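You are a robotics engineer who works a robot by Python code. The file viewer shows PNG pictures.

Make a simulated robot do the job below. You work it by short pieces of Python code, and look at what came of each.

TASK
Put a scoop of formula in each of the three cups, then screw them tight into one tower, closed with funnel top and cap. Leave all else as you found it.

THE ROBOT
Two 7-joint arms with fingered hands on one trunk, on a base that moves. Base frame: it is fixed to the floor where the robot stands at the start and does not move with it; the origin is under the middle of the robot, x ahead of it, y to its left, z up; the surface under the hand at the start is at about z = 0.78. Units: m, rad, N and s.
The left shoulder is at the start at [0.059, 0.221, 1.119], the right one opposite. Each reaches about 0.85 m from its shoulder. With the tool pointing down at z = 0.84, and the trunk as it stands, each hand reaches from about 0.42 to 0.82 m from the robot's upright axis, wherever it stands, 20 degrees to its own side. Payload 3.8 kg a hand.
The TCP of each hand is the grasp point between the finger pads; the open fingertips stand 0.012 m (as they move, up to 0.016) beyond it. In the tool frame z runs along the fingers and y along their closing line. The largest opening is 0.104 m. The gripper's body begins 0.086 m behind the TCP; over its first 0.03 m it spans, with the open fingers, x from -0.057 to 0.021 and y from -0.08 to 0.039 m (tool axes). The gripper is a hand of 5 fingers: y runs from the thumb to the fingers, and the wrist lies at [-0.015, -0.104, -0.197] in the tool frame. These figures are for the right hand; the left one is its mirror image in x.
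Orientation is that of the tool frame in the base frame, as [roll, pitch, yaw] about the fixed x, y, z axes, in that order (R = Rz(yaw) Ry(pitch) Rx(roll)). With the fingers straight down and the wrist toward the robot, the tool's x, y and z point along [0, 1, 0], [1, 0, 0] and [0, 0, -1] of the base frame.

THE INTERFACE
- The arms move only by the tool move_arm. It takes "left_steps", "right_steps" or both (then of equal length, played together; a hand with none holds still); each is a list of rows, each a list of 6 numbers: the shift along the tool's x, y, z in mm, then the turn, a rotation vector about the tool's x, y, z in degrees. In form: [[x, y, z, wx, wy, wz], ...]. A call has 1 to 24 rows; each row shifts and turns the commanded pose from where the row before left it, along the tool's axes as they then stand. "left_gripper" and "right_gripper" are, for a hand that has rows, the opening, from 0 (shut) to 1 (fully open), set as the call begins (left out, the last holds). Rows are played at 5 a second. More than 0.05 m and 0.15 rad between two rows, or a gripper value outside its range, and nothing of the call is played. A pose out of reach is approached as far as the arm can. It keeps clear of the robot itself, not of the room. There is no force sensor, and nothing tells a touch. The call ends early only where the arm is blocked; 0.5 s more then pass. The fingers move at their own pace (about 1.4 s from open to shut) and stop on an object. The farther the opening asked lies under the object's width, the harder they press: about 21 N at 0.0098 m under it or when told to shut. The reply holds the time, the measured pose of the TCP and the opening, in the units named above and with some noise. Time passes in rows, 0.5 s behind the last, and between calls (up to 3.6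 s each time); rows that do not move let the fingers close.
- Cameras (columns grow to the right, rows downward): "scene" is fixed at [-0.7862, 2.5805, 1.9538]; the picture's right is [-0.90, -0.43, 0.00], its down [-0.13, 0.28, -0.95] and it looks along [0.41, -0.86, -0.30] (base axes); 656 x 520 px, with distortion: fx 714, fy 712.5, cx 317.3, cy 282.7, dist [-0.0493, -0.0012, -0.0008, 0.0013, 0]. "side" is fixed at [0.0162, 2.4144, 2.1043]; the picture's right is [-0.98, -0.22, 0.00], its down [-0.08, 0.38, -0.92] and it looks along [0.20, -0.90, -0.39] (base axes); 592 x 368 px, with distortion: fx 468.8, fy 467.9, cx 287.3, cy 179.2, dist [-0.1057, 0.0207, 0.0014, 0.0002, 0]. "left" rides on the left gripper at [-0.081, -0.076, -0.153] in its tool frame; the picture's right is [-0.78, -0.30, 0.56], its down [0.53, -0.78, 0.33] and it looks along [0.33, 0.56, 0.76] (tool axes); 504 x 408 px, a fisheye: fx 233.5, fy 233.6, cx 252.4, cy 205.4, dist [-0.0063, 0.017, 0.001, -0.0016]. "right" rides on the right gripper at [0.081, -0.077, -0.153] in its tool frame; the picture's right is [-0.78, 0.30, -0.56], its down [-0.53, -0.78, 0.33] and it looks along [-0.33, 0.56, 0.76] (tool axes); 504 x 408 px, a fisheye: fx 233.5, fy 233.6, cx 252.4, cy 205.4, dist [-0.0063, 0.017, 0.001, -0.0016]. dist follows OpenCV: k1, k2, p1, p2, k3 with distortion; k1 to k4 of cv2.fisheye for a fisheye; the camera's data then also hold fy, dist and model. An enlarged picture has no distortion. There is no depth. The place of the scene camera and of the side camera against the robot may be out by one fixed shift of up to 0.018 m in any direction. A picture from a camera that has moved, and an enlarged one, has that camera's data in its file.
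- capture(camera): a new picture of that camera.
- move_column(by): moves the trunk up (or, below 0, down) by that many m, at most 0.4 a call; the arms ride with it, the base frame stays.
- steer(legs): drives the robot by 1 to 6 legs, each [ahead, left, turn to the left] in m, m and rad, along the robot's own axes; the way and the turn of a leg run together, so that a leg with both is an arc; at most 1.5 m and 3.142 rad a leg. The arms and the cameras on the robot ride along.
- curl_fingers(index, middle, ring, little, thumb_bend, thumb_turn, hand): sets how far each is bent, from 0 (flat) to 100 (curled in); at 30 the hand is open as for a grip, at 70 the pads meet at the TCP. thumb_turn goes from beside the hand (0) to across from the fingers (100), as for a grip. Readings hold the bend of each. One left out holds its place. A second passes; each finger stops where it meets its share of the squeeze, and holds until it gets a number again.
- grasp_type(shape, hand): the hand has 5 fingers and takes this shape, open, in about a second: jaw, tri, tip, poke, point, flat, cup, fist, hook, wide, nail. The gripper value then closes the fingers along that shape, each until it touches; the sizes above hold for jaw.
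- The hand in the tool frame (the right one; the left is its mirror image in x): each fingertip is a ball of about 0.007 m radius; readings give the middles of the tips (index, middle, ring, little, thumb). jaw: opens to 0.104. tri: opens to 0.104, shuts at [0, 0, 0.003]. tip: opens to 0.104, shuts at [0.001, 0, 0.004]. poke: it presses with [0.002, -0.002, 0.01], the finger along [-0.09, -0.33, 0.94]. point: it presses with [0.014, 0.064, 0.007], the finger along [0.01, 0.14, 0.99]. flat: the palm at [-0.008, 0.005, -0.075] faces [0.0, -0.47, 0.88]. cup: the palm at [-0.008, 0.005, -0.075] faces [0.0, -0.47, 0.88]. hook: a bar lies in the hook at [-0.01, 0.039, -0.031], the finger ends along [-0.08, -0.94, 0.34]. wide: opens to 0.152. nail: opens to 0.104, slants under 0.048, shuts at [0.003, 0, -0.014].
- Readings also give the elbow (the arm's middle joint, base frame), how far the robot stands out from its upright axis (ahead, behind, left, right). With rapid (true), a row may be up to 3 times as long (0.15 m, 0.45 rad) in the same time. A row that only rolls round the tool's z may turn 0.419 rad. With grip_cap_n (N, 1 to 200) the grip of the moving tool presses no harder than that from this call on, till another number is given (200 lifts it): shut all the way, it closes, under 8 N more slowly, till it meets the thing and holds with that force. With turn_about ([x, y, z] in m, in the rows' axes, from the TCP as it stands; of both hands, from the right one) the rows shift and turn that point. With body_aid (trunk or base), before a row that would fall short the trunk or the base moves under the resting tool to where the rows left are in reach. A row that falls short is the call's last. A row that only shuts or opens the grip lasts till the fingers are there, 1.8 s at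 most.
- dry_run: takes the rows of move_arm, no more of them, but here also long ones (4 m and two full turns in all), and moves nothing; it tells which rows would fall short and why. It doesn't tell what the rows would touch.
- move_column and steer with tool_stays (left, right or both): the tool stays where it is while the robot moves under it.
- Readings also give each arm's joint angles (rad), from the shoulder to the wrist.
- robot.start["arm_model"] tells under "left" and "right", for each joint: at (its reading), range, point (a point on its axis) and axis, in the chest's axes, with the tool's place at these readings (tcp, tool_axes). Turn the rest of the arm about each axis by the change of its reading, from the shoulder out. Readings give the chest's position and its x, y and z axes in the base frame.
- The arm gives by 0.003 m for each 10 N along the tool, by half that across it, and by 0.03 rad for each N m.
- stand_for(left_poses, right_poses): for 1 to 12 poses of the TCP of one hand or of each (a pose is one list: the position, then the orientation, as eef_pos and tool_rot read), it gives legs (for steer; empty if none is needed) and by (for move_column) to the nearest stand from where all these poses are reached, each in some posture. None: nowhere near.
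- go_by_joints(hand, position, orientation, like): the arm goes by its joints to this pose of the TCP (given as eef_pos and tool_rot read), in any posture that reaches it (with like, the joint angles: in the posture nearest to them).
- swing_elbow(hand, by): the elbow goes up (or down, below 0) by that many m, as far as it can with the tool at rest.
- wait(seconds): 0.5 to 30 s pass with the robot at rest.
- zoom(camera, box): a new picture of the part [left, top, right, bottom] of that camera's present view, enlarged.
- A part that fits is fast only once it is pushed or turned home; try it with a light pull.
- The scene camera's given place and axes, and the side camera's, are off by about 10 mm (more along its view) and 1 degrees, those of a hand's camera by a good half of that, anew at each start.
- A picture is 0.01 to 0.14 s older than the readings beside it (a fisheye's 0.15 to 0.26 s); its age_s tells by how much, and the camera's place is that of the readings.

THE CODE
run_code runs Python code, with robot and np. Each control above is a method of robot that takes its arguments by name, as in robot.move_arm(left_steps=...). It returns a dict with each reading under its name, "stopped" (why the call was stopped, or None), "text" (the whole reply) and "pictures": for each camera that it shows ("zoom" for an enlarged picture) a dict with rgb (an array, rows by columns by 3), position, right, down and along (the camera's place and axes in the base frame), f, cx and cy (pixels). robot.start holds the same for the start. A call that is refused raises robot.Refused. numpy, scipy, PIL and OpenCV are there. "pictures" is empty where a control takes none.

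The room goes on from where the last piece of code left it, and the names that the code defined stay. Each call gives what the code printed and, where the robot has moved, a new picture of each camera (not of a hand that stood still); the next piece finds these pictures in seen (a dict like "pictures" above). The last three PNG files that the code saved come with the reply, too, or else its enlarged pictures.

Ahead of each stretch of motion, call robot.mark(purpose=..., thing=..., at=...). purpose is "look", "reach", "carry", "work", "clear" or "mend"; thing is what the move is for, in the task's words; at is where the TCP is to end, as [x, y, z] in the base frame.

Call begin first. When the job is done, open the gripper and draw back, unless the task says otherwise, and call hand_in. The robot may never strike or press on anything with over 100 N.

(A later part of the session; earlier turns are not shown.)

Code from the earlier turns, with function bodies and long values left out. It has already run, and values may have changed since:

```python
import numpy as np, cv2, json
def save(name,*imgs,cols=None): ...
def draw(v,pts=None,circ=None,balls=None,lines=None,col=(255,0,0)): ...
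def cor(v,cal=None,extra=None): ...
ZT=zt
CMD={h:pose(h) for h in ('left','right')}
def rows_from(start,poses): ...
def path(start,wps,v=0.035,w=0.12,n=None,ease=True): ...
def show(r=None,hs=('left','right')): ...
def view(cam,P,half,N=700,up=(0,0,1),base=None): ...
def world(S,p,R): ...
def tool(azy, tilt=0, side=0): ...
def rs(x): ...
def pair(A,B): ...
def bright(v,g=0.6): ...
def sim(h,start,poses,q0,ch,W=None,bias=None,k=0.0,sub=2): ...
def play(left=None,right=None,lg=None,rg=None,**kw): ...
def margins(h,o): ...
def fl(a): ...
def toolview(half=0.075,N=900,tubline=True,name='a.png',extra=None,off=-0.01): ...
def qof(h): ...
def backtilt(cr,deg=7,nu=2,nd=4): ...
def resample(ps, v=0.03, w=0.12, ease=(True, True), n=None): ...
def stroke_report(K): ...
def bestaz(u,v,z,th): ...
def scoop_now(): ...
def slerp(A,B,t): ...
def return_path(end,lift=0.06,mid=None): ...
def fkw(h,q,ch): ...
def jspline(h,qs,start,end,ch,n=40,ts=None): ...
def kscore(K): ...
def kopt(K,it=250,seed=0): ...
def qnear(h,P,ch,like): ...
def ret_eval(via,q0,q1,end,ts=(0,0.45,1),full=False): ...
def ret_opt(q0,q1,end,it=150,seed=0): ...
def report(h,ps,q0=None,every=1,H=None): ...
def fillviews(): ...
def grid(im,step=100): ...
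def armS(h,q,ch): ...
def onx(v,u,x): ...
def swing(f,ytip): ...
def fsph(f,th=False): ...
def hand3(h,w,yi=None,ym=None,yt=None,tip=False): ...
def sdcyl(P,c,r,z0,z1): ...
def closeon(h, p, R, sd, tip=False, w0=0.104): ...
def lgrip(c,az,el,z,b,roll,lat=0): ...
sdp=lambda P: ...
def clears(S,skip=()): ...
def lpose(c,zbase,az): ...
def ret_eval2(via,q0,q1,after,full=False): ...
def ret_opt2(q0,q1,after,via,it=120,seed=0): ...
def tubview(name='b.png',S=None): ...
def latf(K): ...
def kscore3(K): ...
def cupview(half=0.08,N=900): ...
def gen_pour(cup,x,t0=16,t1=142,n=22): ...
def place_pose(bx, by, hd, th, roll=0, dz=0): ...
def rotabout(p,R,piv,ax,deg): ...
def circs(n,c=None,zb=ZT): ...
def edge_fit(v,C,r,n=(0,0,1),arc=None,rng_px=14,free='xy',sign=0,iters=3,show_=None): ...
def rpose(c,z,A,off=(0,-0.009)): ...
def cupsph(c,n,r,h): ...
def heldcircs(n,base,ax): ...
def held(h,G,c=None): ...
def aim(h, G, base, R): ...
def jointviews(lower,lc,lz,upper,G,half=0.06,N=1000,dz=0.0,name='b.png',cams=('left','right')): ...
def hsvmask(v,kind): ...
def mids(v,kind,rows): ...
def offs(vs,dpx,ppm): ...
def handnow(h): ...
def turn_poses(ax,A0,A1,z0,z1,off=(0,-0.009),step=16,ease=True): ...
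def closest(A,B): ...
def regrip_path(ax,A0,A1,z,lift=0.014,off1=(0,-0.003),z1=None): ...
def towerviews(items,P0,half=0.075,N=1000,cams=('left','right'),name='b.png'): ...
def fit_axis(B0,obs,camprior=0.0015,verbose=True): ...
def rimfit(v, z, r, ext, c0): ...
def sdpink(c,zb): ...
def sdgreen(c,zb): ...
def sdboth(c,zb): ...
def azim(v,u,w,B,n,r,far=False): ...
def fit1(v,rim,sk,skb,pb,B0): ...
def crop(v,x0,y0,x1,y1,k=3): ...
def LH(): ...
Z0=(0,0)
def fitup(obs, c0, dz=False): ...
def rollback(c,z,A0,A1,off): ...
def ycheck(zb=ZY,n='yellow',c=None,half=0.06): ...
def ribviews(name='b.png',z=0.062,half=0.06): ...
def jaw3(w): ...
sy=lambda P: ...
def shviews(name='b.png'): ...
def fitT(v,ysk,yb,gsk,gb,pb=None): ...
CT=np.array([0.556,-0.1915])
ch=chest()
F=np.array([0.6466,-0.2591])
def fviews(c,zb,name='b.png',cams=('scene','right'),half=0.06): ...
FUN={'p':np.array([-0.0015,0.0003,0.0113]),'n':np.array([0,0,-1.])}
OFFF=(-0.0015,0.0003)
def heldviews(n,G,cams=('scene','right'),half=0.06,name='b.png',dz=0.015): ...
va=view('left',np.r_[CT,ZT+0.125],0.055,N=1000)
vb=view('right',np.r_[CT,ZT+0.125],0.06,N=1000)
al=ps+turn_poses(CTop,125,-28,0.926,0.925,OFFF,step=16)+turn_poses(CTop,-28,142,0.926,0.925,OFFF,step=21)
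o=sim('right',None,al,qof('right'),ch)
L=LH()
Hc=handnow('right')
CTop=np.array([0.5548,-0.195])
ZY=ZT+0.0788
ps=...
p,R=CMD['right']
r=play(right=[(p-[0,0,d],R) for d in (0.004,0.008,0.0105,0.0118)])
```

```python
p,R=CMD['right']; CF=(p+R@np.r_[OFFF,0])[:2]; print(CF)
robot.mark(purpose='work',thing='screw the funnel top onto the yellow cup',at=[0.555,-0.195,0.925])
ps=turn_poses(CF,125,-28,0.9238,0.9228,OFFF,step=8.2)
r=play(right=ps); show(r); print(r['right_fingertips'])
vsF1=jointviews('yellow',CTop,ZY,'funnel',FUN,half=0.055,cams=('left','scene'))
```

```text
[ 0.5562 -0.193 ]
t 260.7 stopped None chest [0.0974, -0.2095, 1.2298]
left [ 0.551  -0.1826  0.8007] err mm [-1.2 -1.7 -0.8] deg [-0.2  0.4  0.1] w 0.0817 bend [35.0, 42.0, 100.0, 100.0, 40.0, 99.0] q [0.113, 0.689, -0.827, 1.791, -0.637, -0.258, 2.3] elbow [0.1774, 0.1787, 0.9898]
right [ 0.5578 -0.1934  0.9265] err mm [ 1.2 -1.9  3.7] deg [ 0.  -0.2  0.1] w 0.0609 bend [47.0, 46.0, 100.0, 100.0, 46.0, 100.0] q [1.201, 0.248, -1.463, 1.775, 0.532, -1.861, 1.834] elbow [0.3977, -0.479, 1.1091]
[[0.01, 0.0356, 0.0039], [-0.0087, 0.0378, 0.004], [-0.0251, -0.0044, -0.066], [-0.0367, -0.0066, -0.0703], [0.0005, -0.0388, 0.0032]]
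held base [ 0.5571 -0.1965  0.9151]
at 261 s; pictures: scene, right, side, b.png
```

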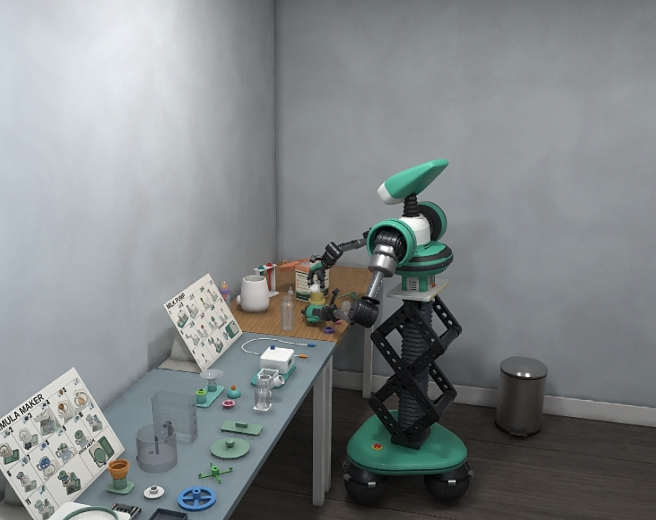

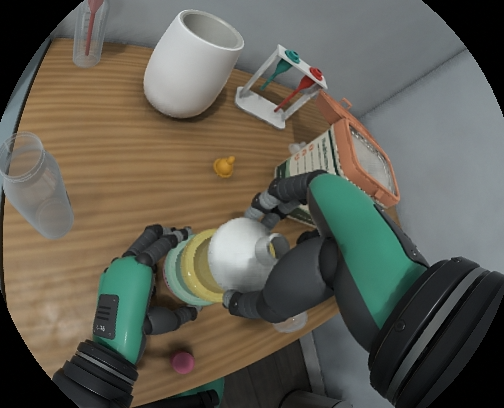

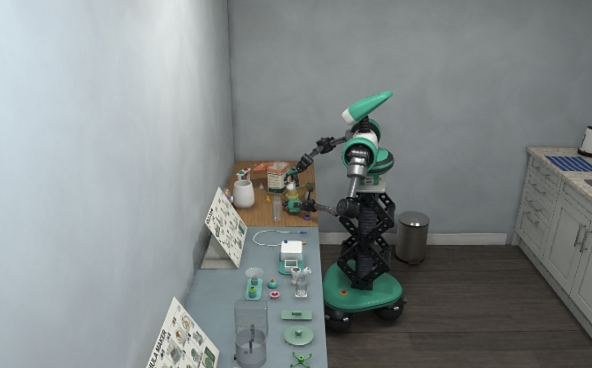

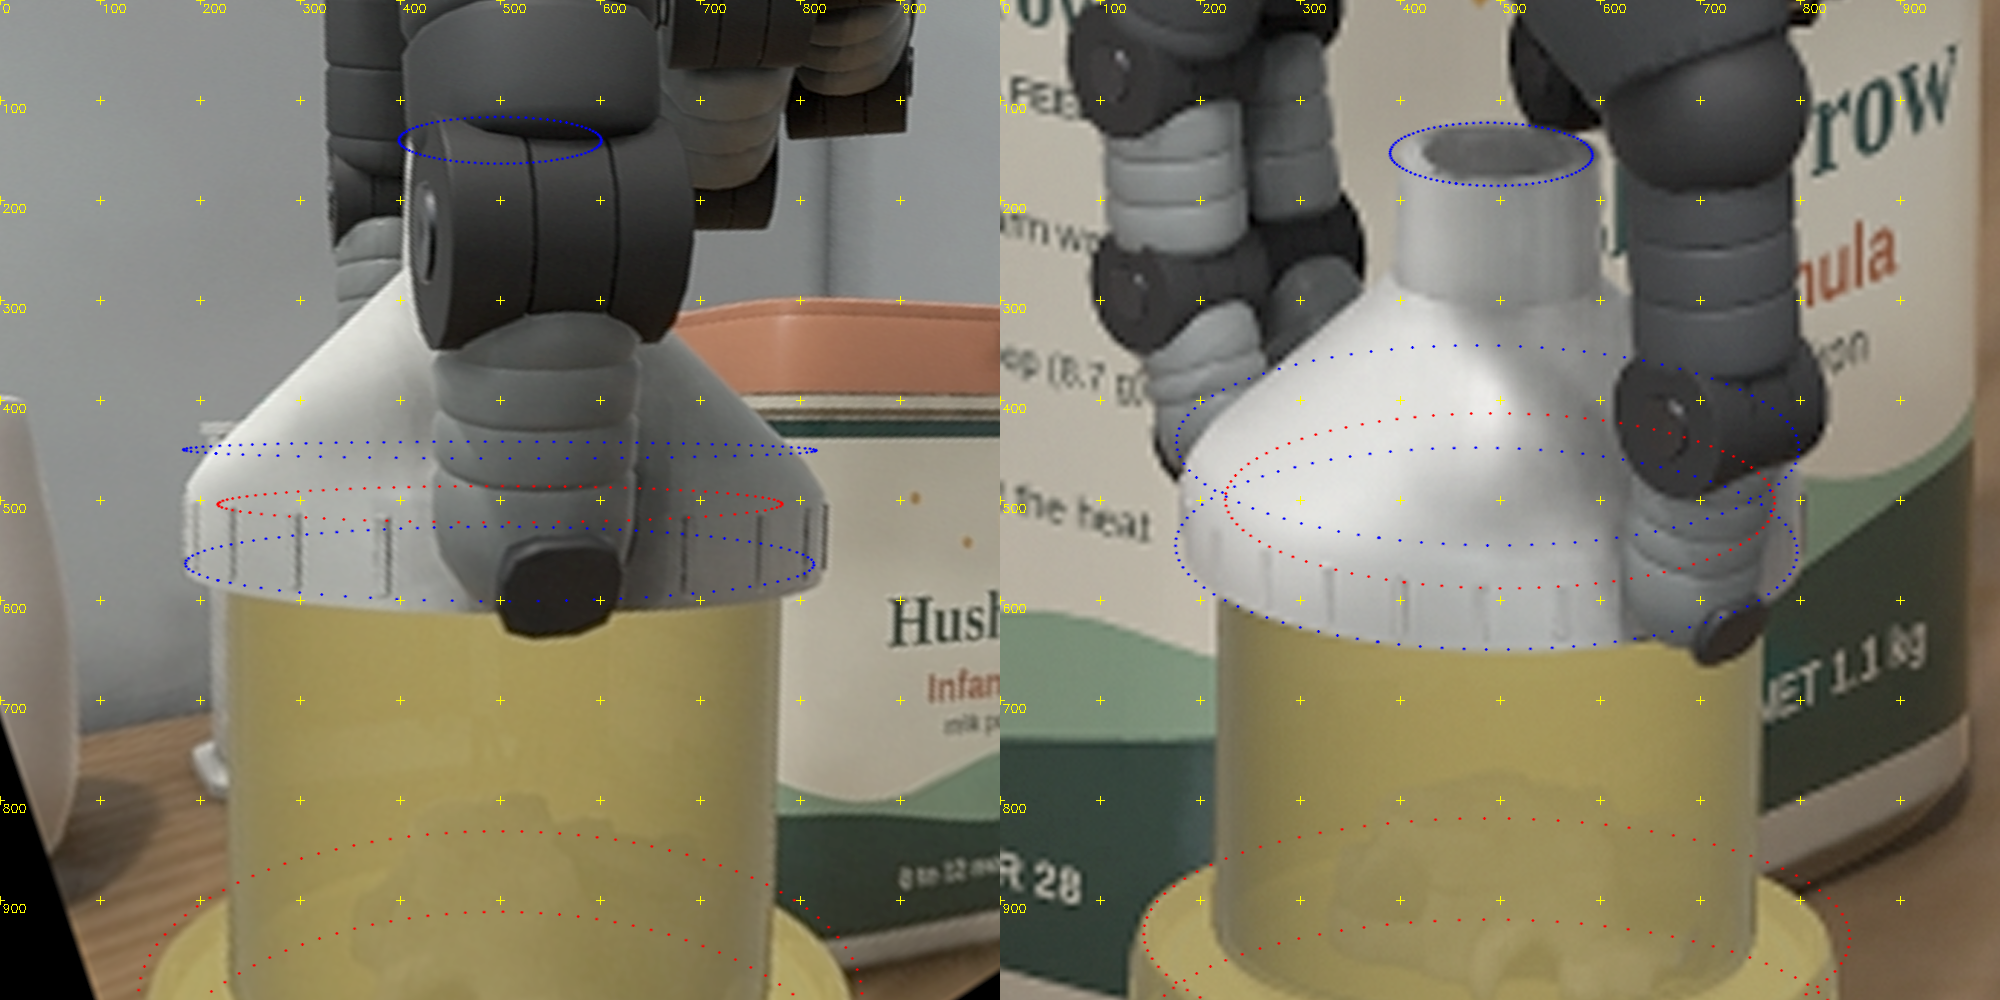

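```python
OFFG=(-0.0005,0.0)
ps=rollback(CF+[0.0002,-0.0002],0.9226,-28,142,OFFG)
robot.mark(purpose='reach',thing='funnel top, new grip for screwing it on',at=[0.555,-0.195,0.924])
r=play(right=ps,rg=0.86); show(r,('right',))
vs=fviews(CTop,0.9148,cams=('left','right'),half=0.06)
```

```text
t 264.4 stopped None chest [0.0978, -0.2096, 1.2292]
right [ 0.5565 -0.1957  0.9214] err mm [ 0.4 -2.1 -1.2] deg [ 0.2 -0.1  0. ] w 0.0912 bend [35.0, 36.0, 95.0, 96.0, 35.0, 98.0] q [1.37, 0.237, -1.475, 1.126, 1.97, -1.529, -1.658] elbow [0.4127, -0.4786, 1.1567]
at 264 s; pictures: scene, right, side, b.png
```

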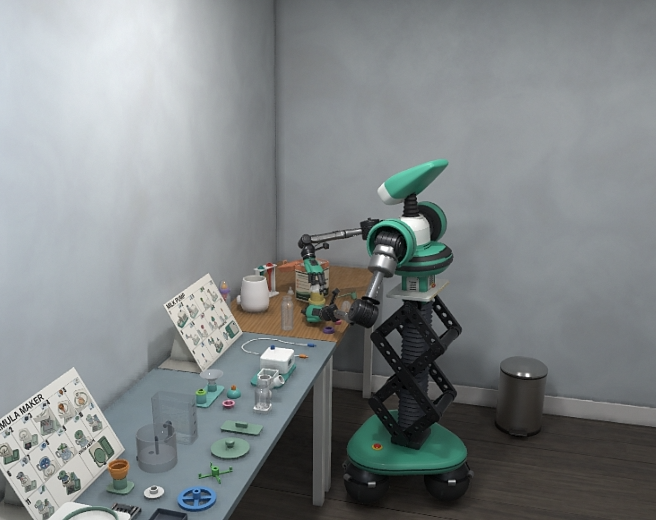

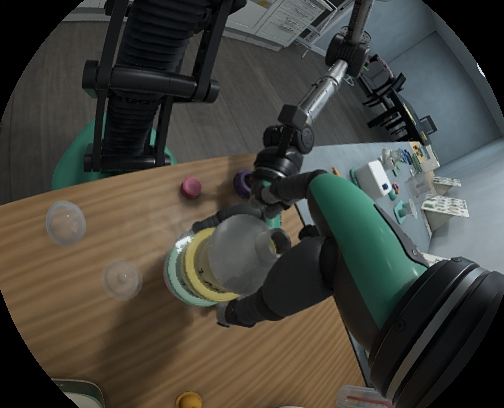

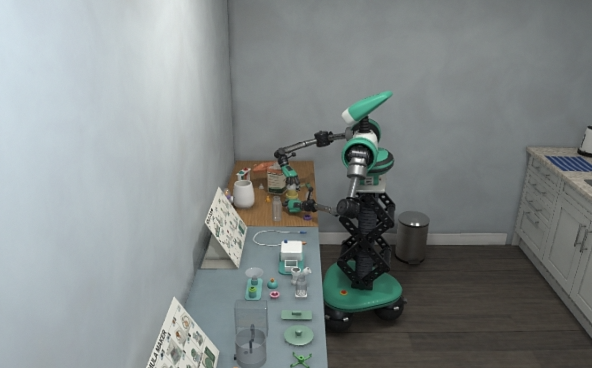

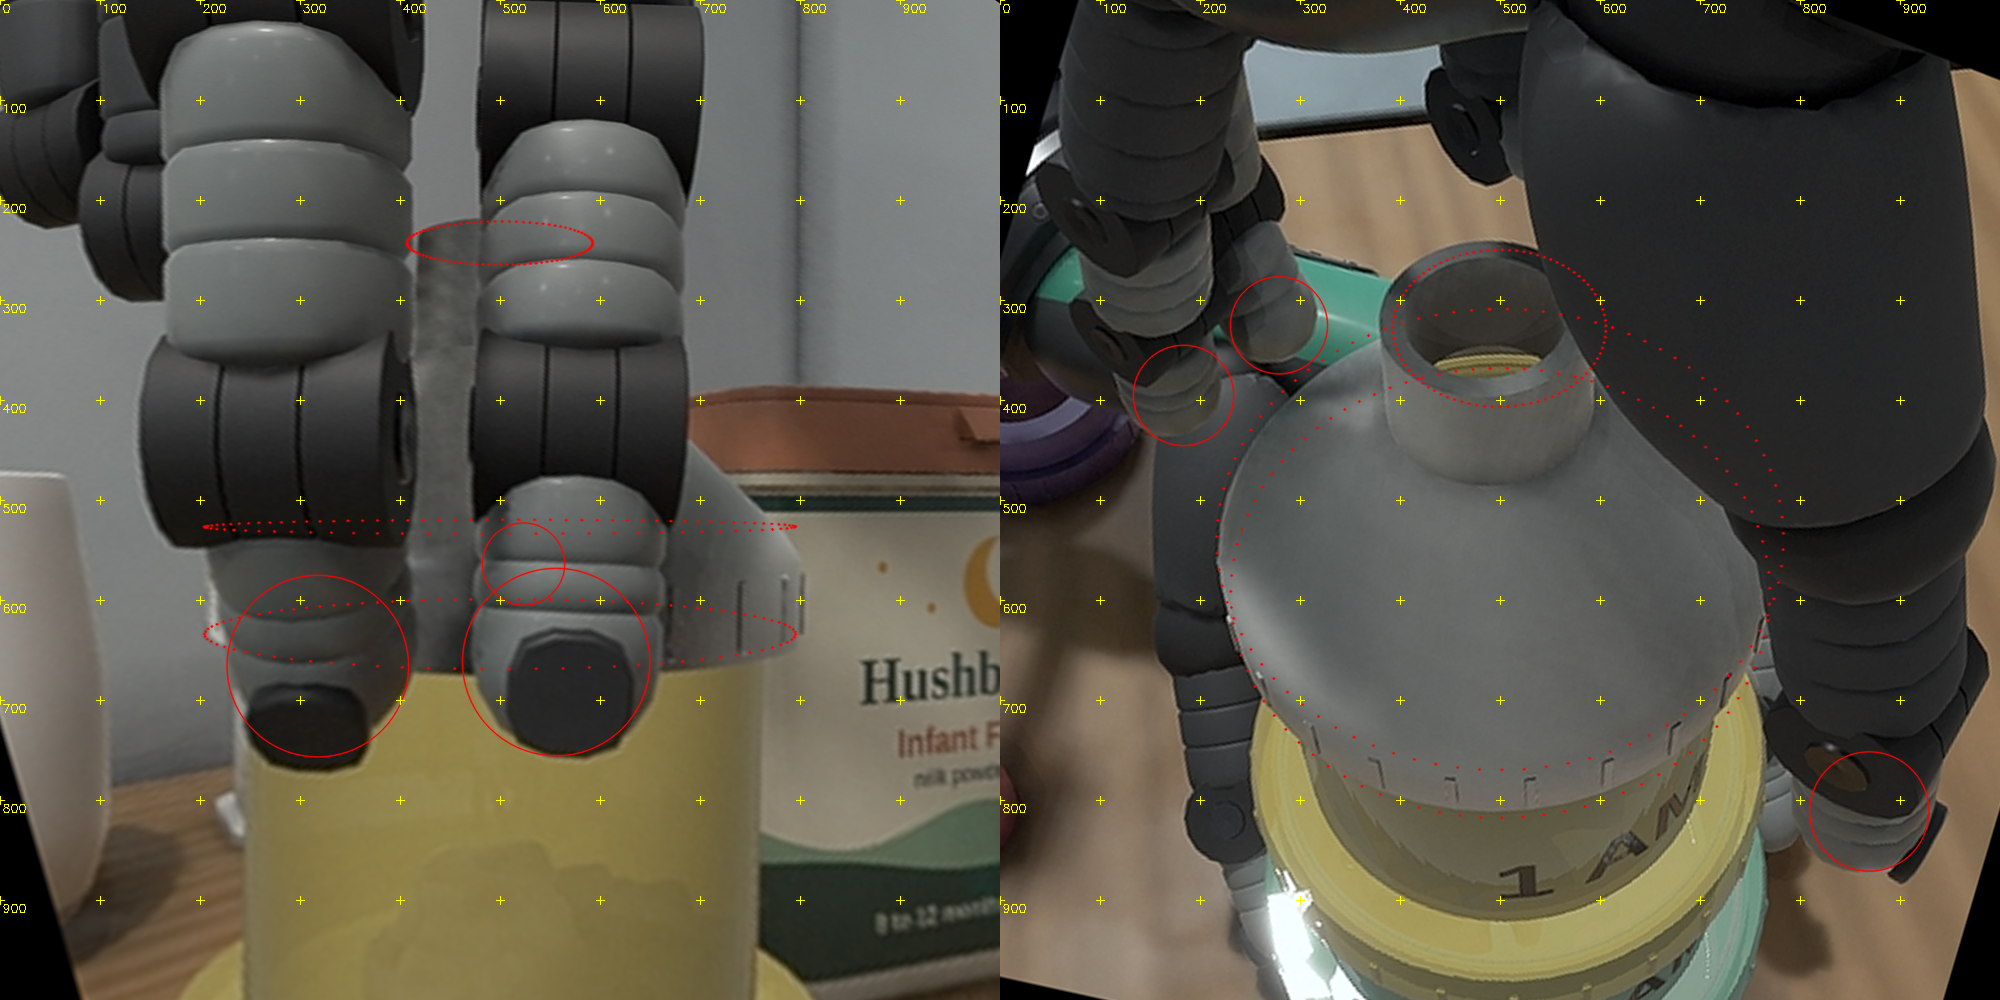

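```python
p,R=CMD['right']; p=p+R@np.array([0.001,0.0017,-0.0024])
r=play(right=[(p,R)]); show(r,('right',))
robot.mark(purpose='work',thing='screw the funnel top onto the yellow cup',at=[0.555,-0.195,0.923])
r=play(right=[(p,R)],rg=0.54); t=np.array(r['right_fingertips']); print(t,r['right_width'])
cy=(t[:2,1].mean()+0.001+t[4,1])/2; cx=-(t[1,1]-t[0,1])*0.082/0.036; print('cx,cy',cx,cy)
vs=fviews(CTop,0.9148,cams=('left','right'),half=0.06,name='a.png')
if abs(cx)<0.005 and abs(cy)<0.003 and r['right_width']>0.058:
    OFFG=(round(cx/2,4),round(cy,4))
    ps=turn_poses(CF,142,-28,p[2]-0.0015,p[2]-0.003,OFFG,step=8.2); print(np.round(rows_from(CMD['right'],ps)[0],1))
    r=play(right=ps); show(r); print(r['right_fingertips'])
    vsF2=jointviews('yellow',CTop,ZY,'funnel',FUN,half=0.055,cams=('left','scene'))
```

```text
t 264.8 stopped None chest [0.0979, -0.2094, 1.2292]
right [ 0.5536 -0.1955  0.926 ] err mm [-0.5 -2.2  1. ] deg [ 0.  -0.3 -0.2] w 0.0912 bend [35.0, 36.0, 95.0, 96.0, 35.0, 98.0] q [1.374, 0.243, -1.473, 1.14, 1.97, -1.529, -1.646] elbow [0.4094, -0.4811, 1.1542]
[[ 0.0086  0.0381  0.0042]
 [-0.0089  0.0361  0.0039]
 [-0.0245 -0.0069 -0.0596]
 [-0.0356 -0.0072 -0.0656]
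 [-0.0002 -0.0379  0.0028]] 0.0589
cx,cy 0.00455555555555556 9.99999999999994e-05
[-3.8 -1.7  1.5  0.   0.   3.6]
t 271.0 stopped None chest [0.0975, -0.2094, 1.2301]
left [ 0.5512 -0.1829  0.801 ] err mm [-1.  -2.  -0.5] deg [-0.2  0.3  0.3] w 0.0792 bend [35.0, 42.0, 100.0, 100.0, 42.0, 99.0] q [0.112, 0.688, -0.826, 1.791, -0.641, -0.258, 2.3] elbow [0.1748, 0.1798, 0.9913]
right [ 0.556  -0.197   0.9235] err mm [ 1.  -2.   1.5] deg [-0.1 -0.3 -0.2] w 0.0604 bend [46.0, 47.0, 100.0, 100.0, 48.0, 99.0] q [1.262, 0.264, -1.531, 1.785, 0.595, -1.829, 1.892] elbow [0.4007, -0.4864, 1.1221]
[[0.0086, 0.0381, 0.0042], [-0.0089, 0.0361, 0.0039], [-0.0252, -0.0048, -0.0646], [-0.0364, -0.0055, -0.0703], [-0.0002, -0.0379, 0.0028]]
held base [ 0.5546 -0.1998  0.9126]
at 271 s; pictures: scene, right, side, a.png, b.png
```

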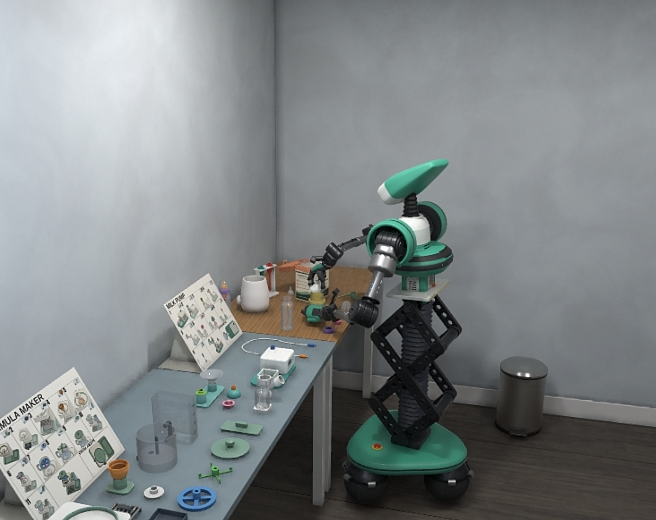

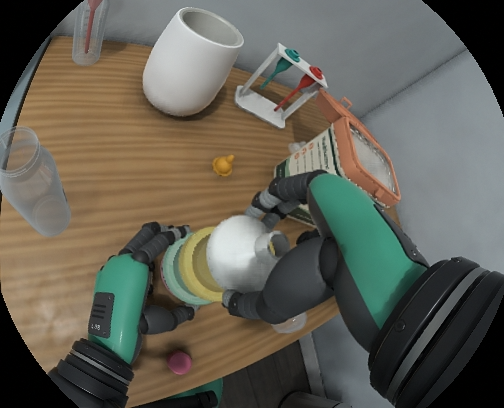

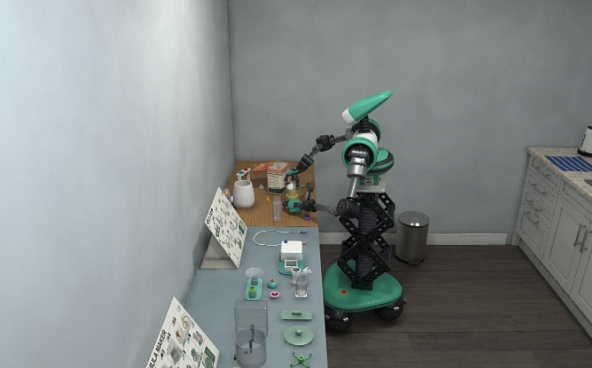

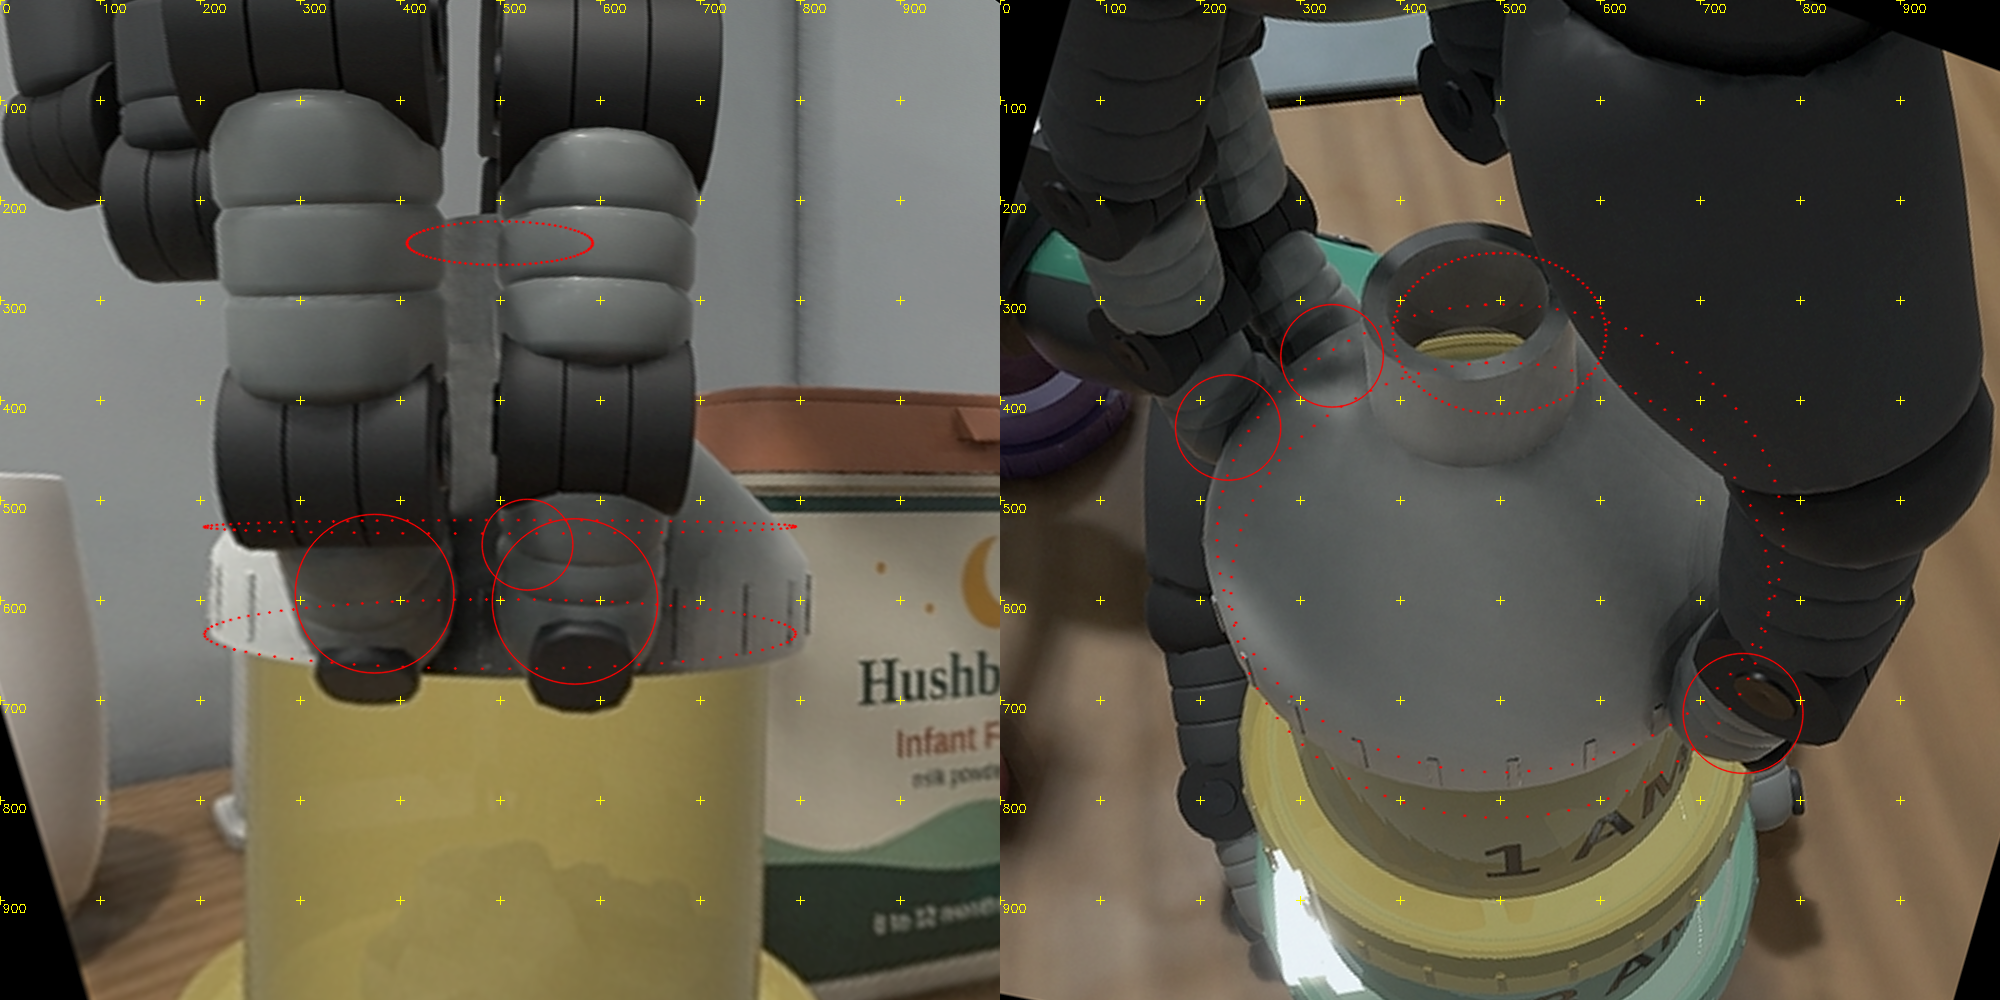

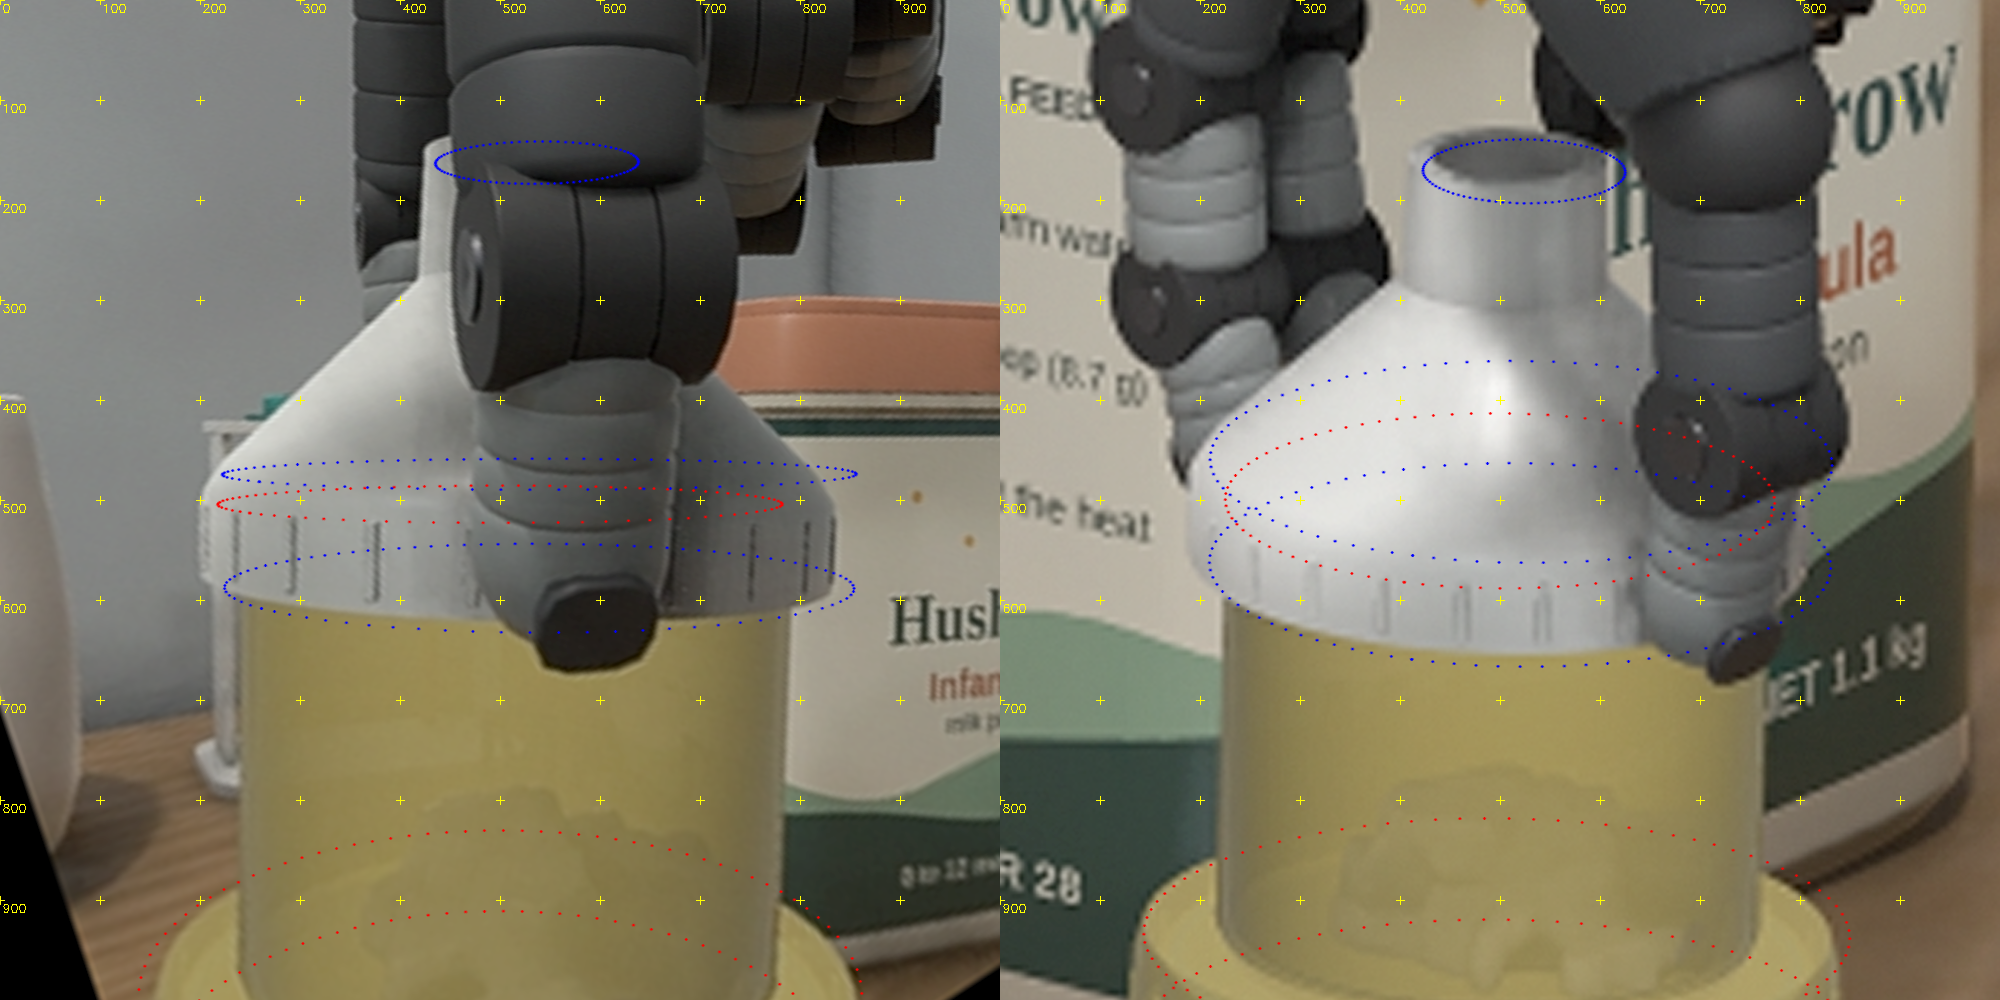

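```python
vh=heldviews('funnel',FUN,cams=('right',),name='b.png')
```

```text
at 271 s; pictures: b.png
```

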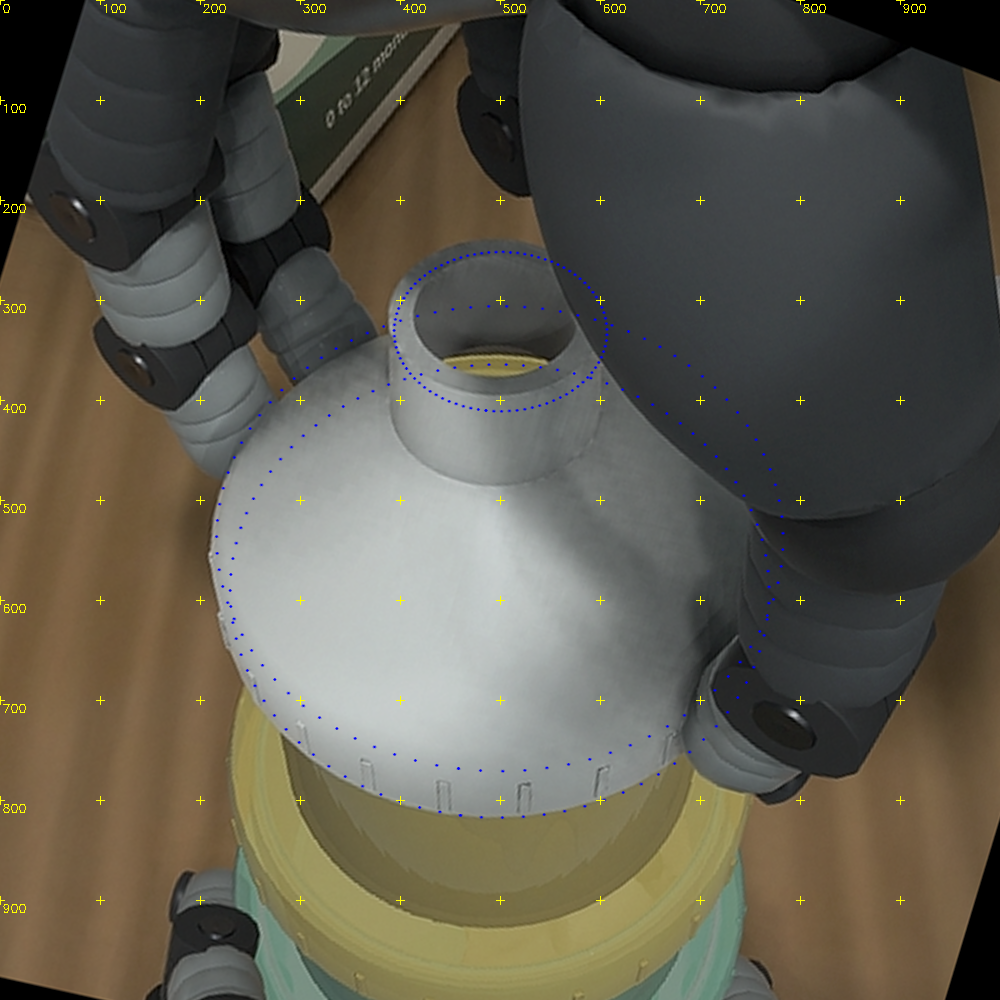

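```python
R142=tool(142); pc=np.array([0.5541,-0.1933,0.9238])+R142@np.array([0.0024,0,0])
ps=rollback(pc[:2],pc[2],-28,142,Z0)
robot.mark(purpose='reach',thing='funnel top, new grip for screwing it on',at=[0.554,-0.196,0.924])
r=play(right=ps,rg=0.86); show(r,('right',))
vh=heldviews('funnel',FUN,cams=('left','right'))
```

```text
t 274.7 stopped None chest [0.0977, -0.2096, 1.2296]
right [ 0.5529 -0.1984  0.9244] err mm [ 0.3 -3.2  0.6] deg [ 0.2  0.1 -0.1] w 0.0894 bend [35.0, 36.0, 95.0, 96.0, 36.0, 98.0] q [1.396, 0.253, -1.52, 1.145, 2.012, -1.504, -1.66] elbow [0.4143, -0.4829, 1.1639]
at 275 s; pictures: scene, right, side, b.png
```

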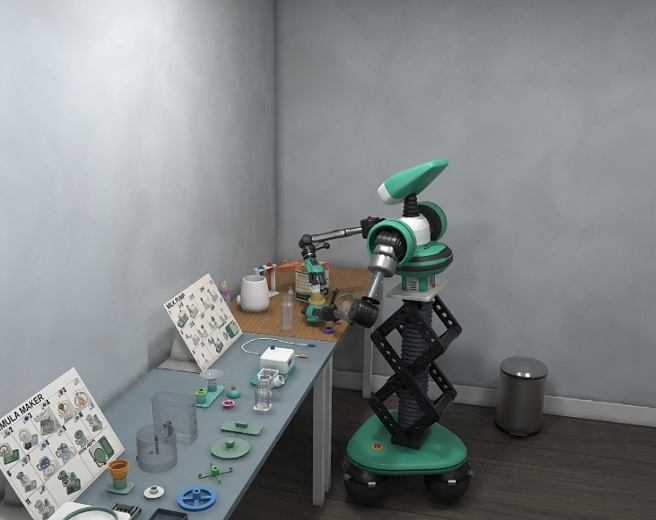

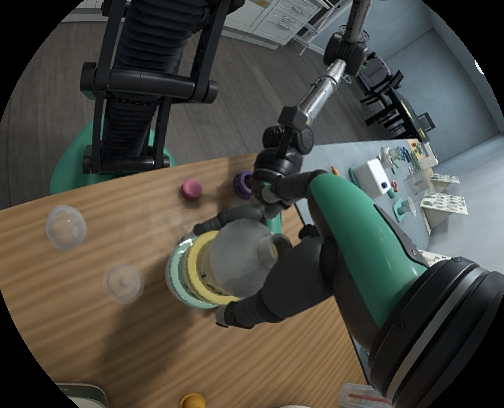

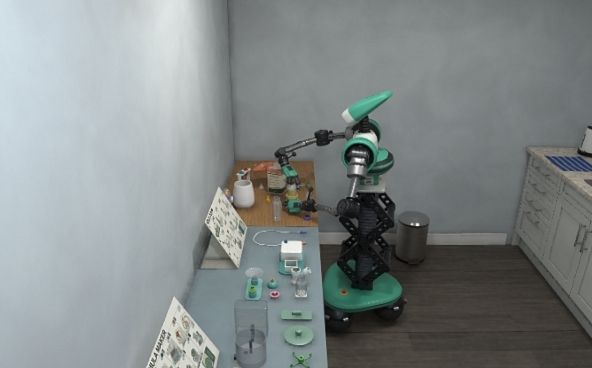

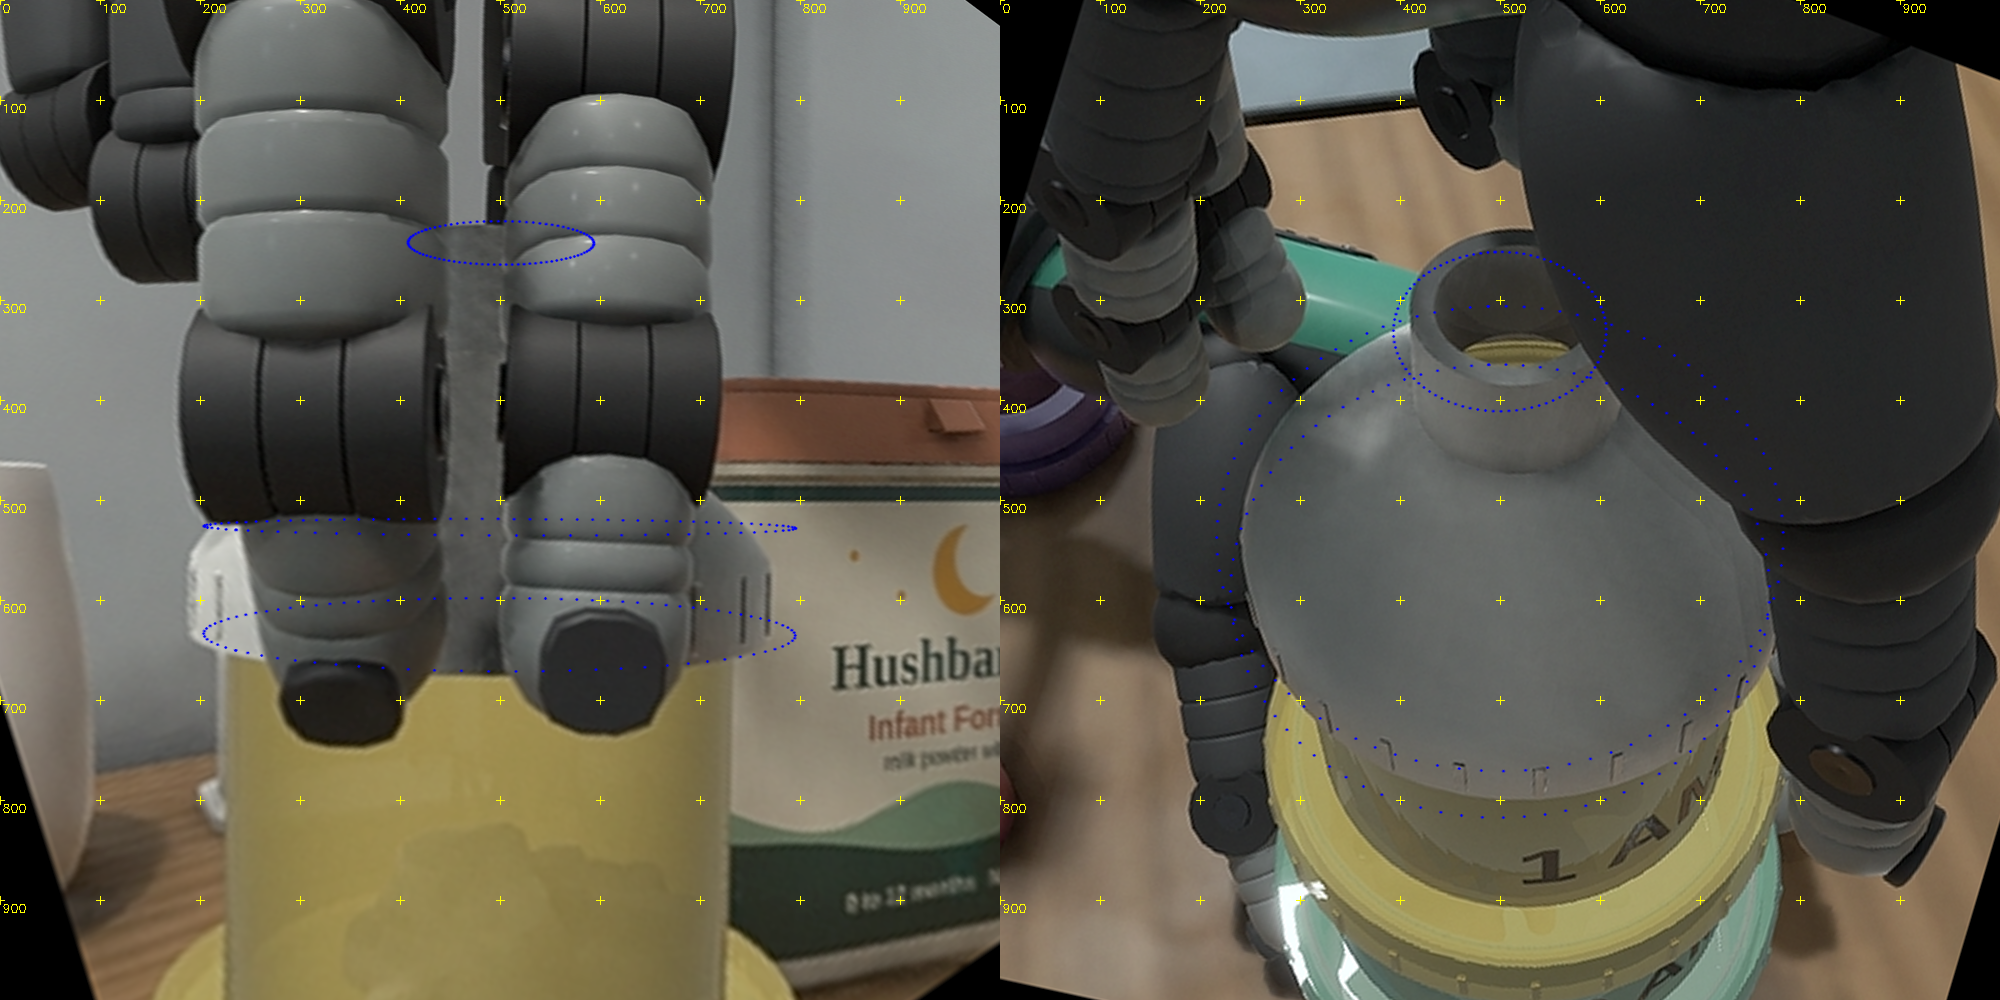

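```python
p,R=CMD['right']; p=p+R@np.array([-0.0026,-0.0002,-0.0006])
r=play(right=[(p,R)]); show(r,('right',))
robot.mark(purpose='work',thing='screw the funnel top tight on the yellow cup',at=[0.555,-0.195,0.922])
r=play(right=[(p,R)],rg=0.53); t=np.array(r['right_fingertips']); print(t,r['right_width'])
vh=heldviews('funnel',FUN,cams=('left','right'))
```

```text
t 275.2 stopped None chest [0.0979, -0.2094, 1.2296]
right [ 0.5543 -0.196   0.9247] err mm [-0.1 -2.7  0.3] deg [-0.  -0.  -0.2] w 0.0894 bend [35.0, 36.0, 95.0, 96.0, 36.0, 98.0] q [1.398, 0.241, -1.52, 1.131, 2.012, -1.508, -1.66] elbow [0.4139, -0.4794, 1.1633]
[[ 0.0094  0.0366  0.0045]
 [-0.0091  0.0381  0.0038]
 [-0.0245 -0.0069 -0.0609]
 [-0.0361 -0.0081 -0.0658]
 [ 0.     -0.037   0.0032]] 0.0591
at 277 s; pictures: scene, right, side, b.png
```

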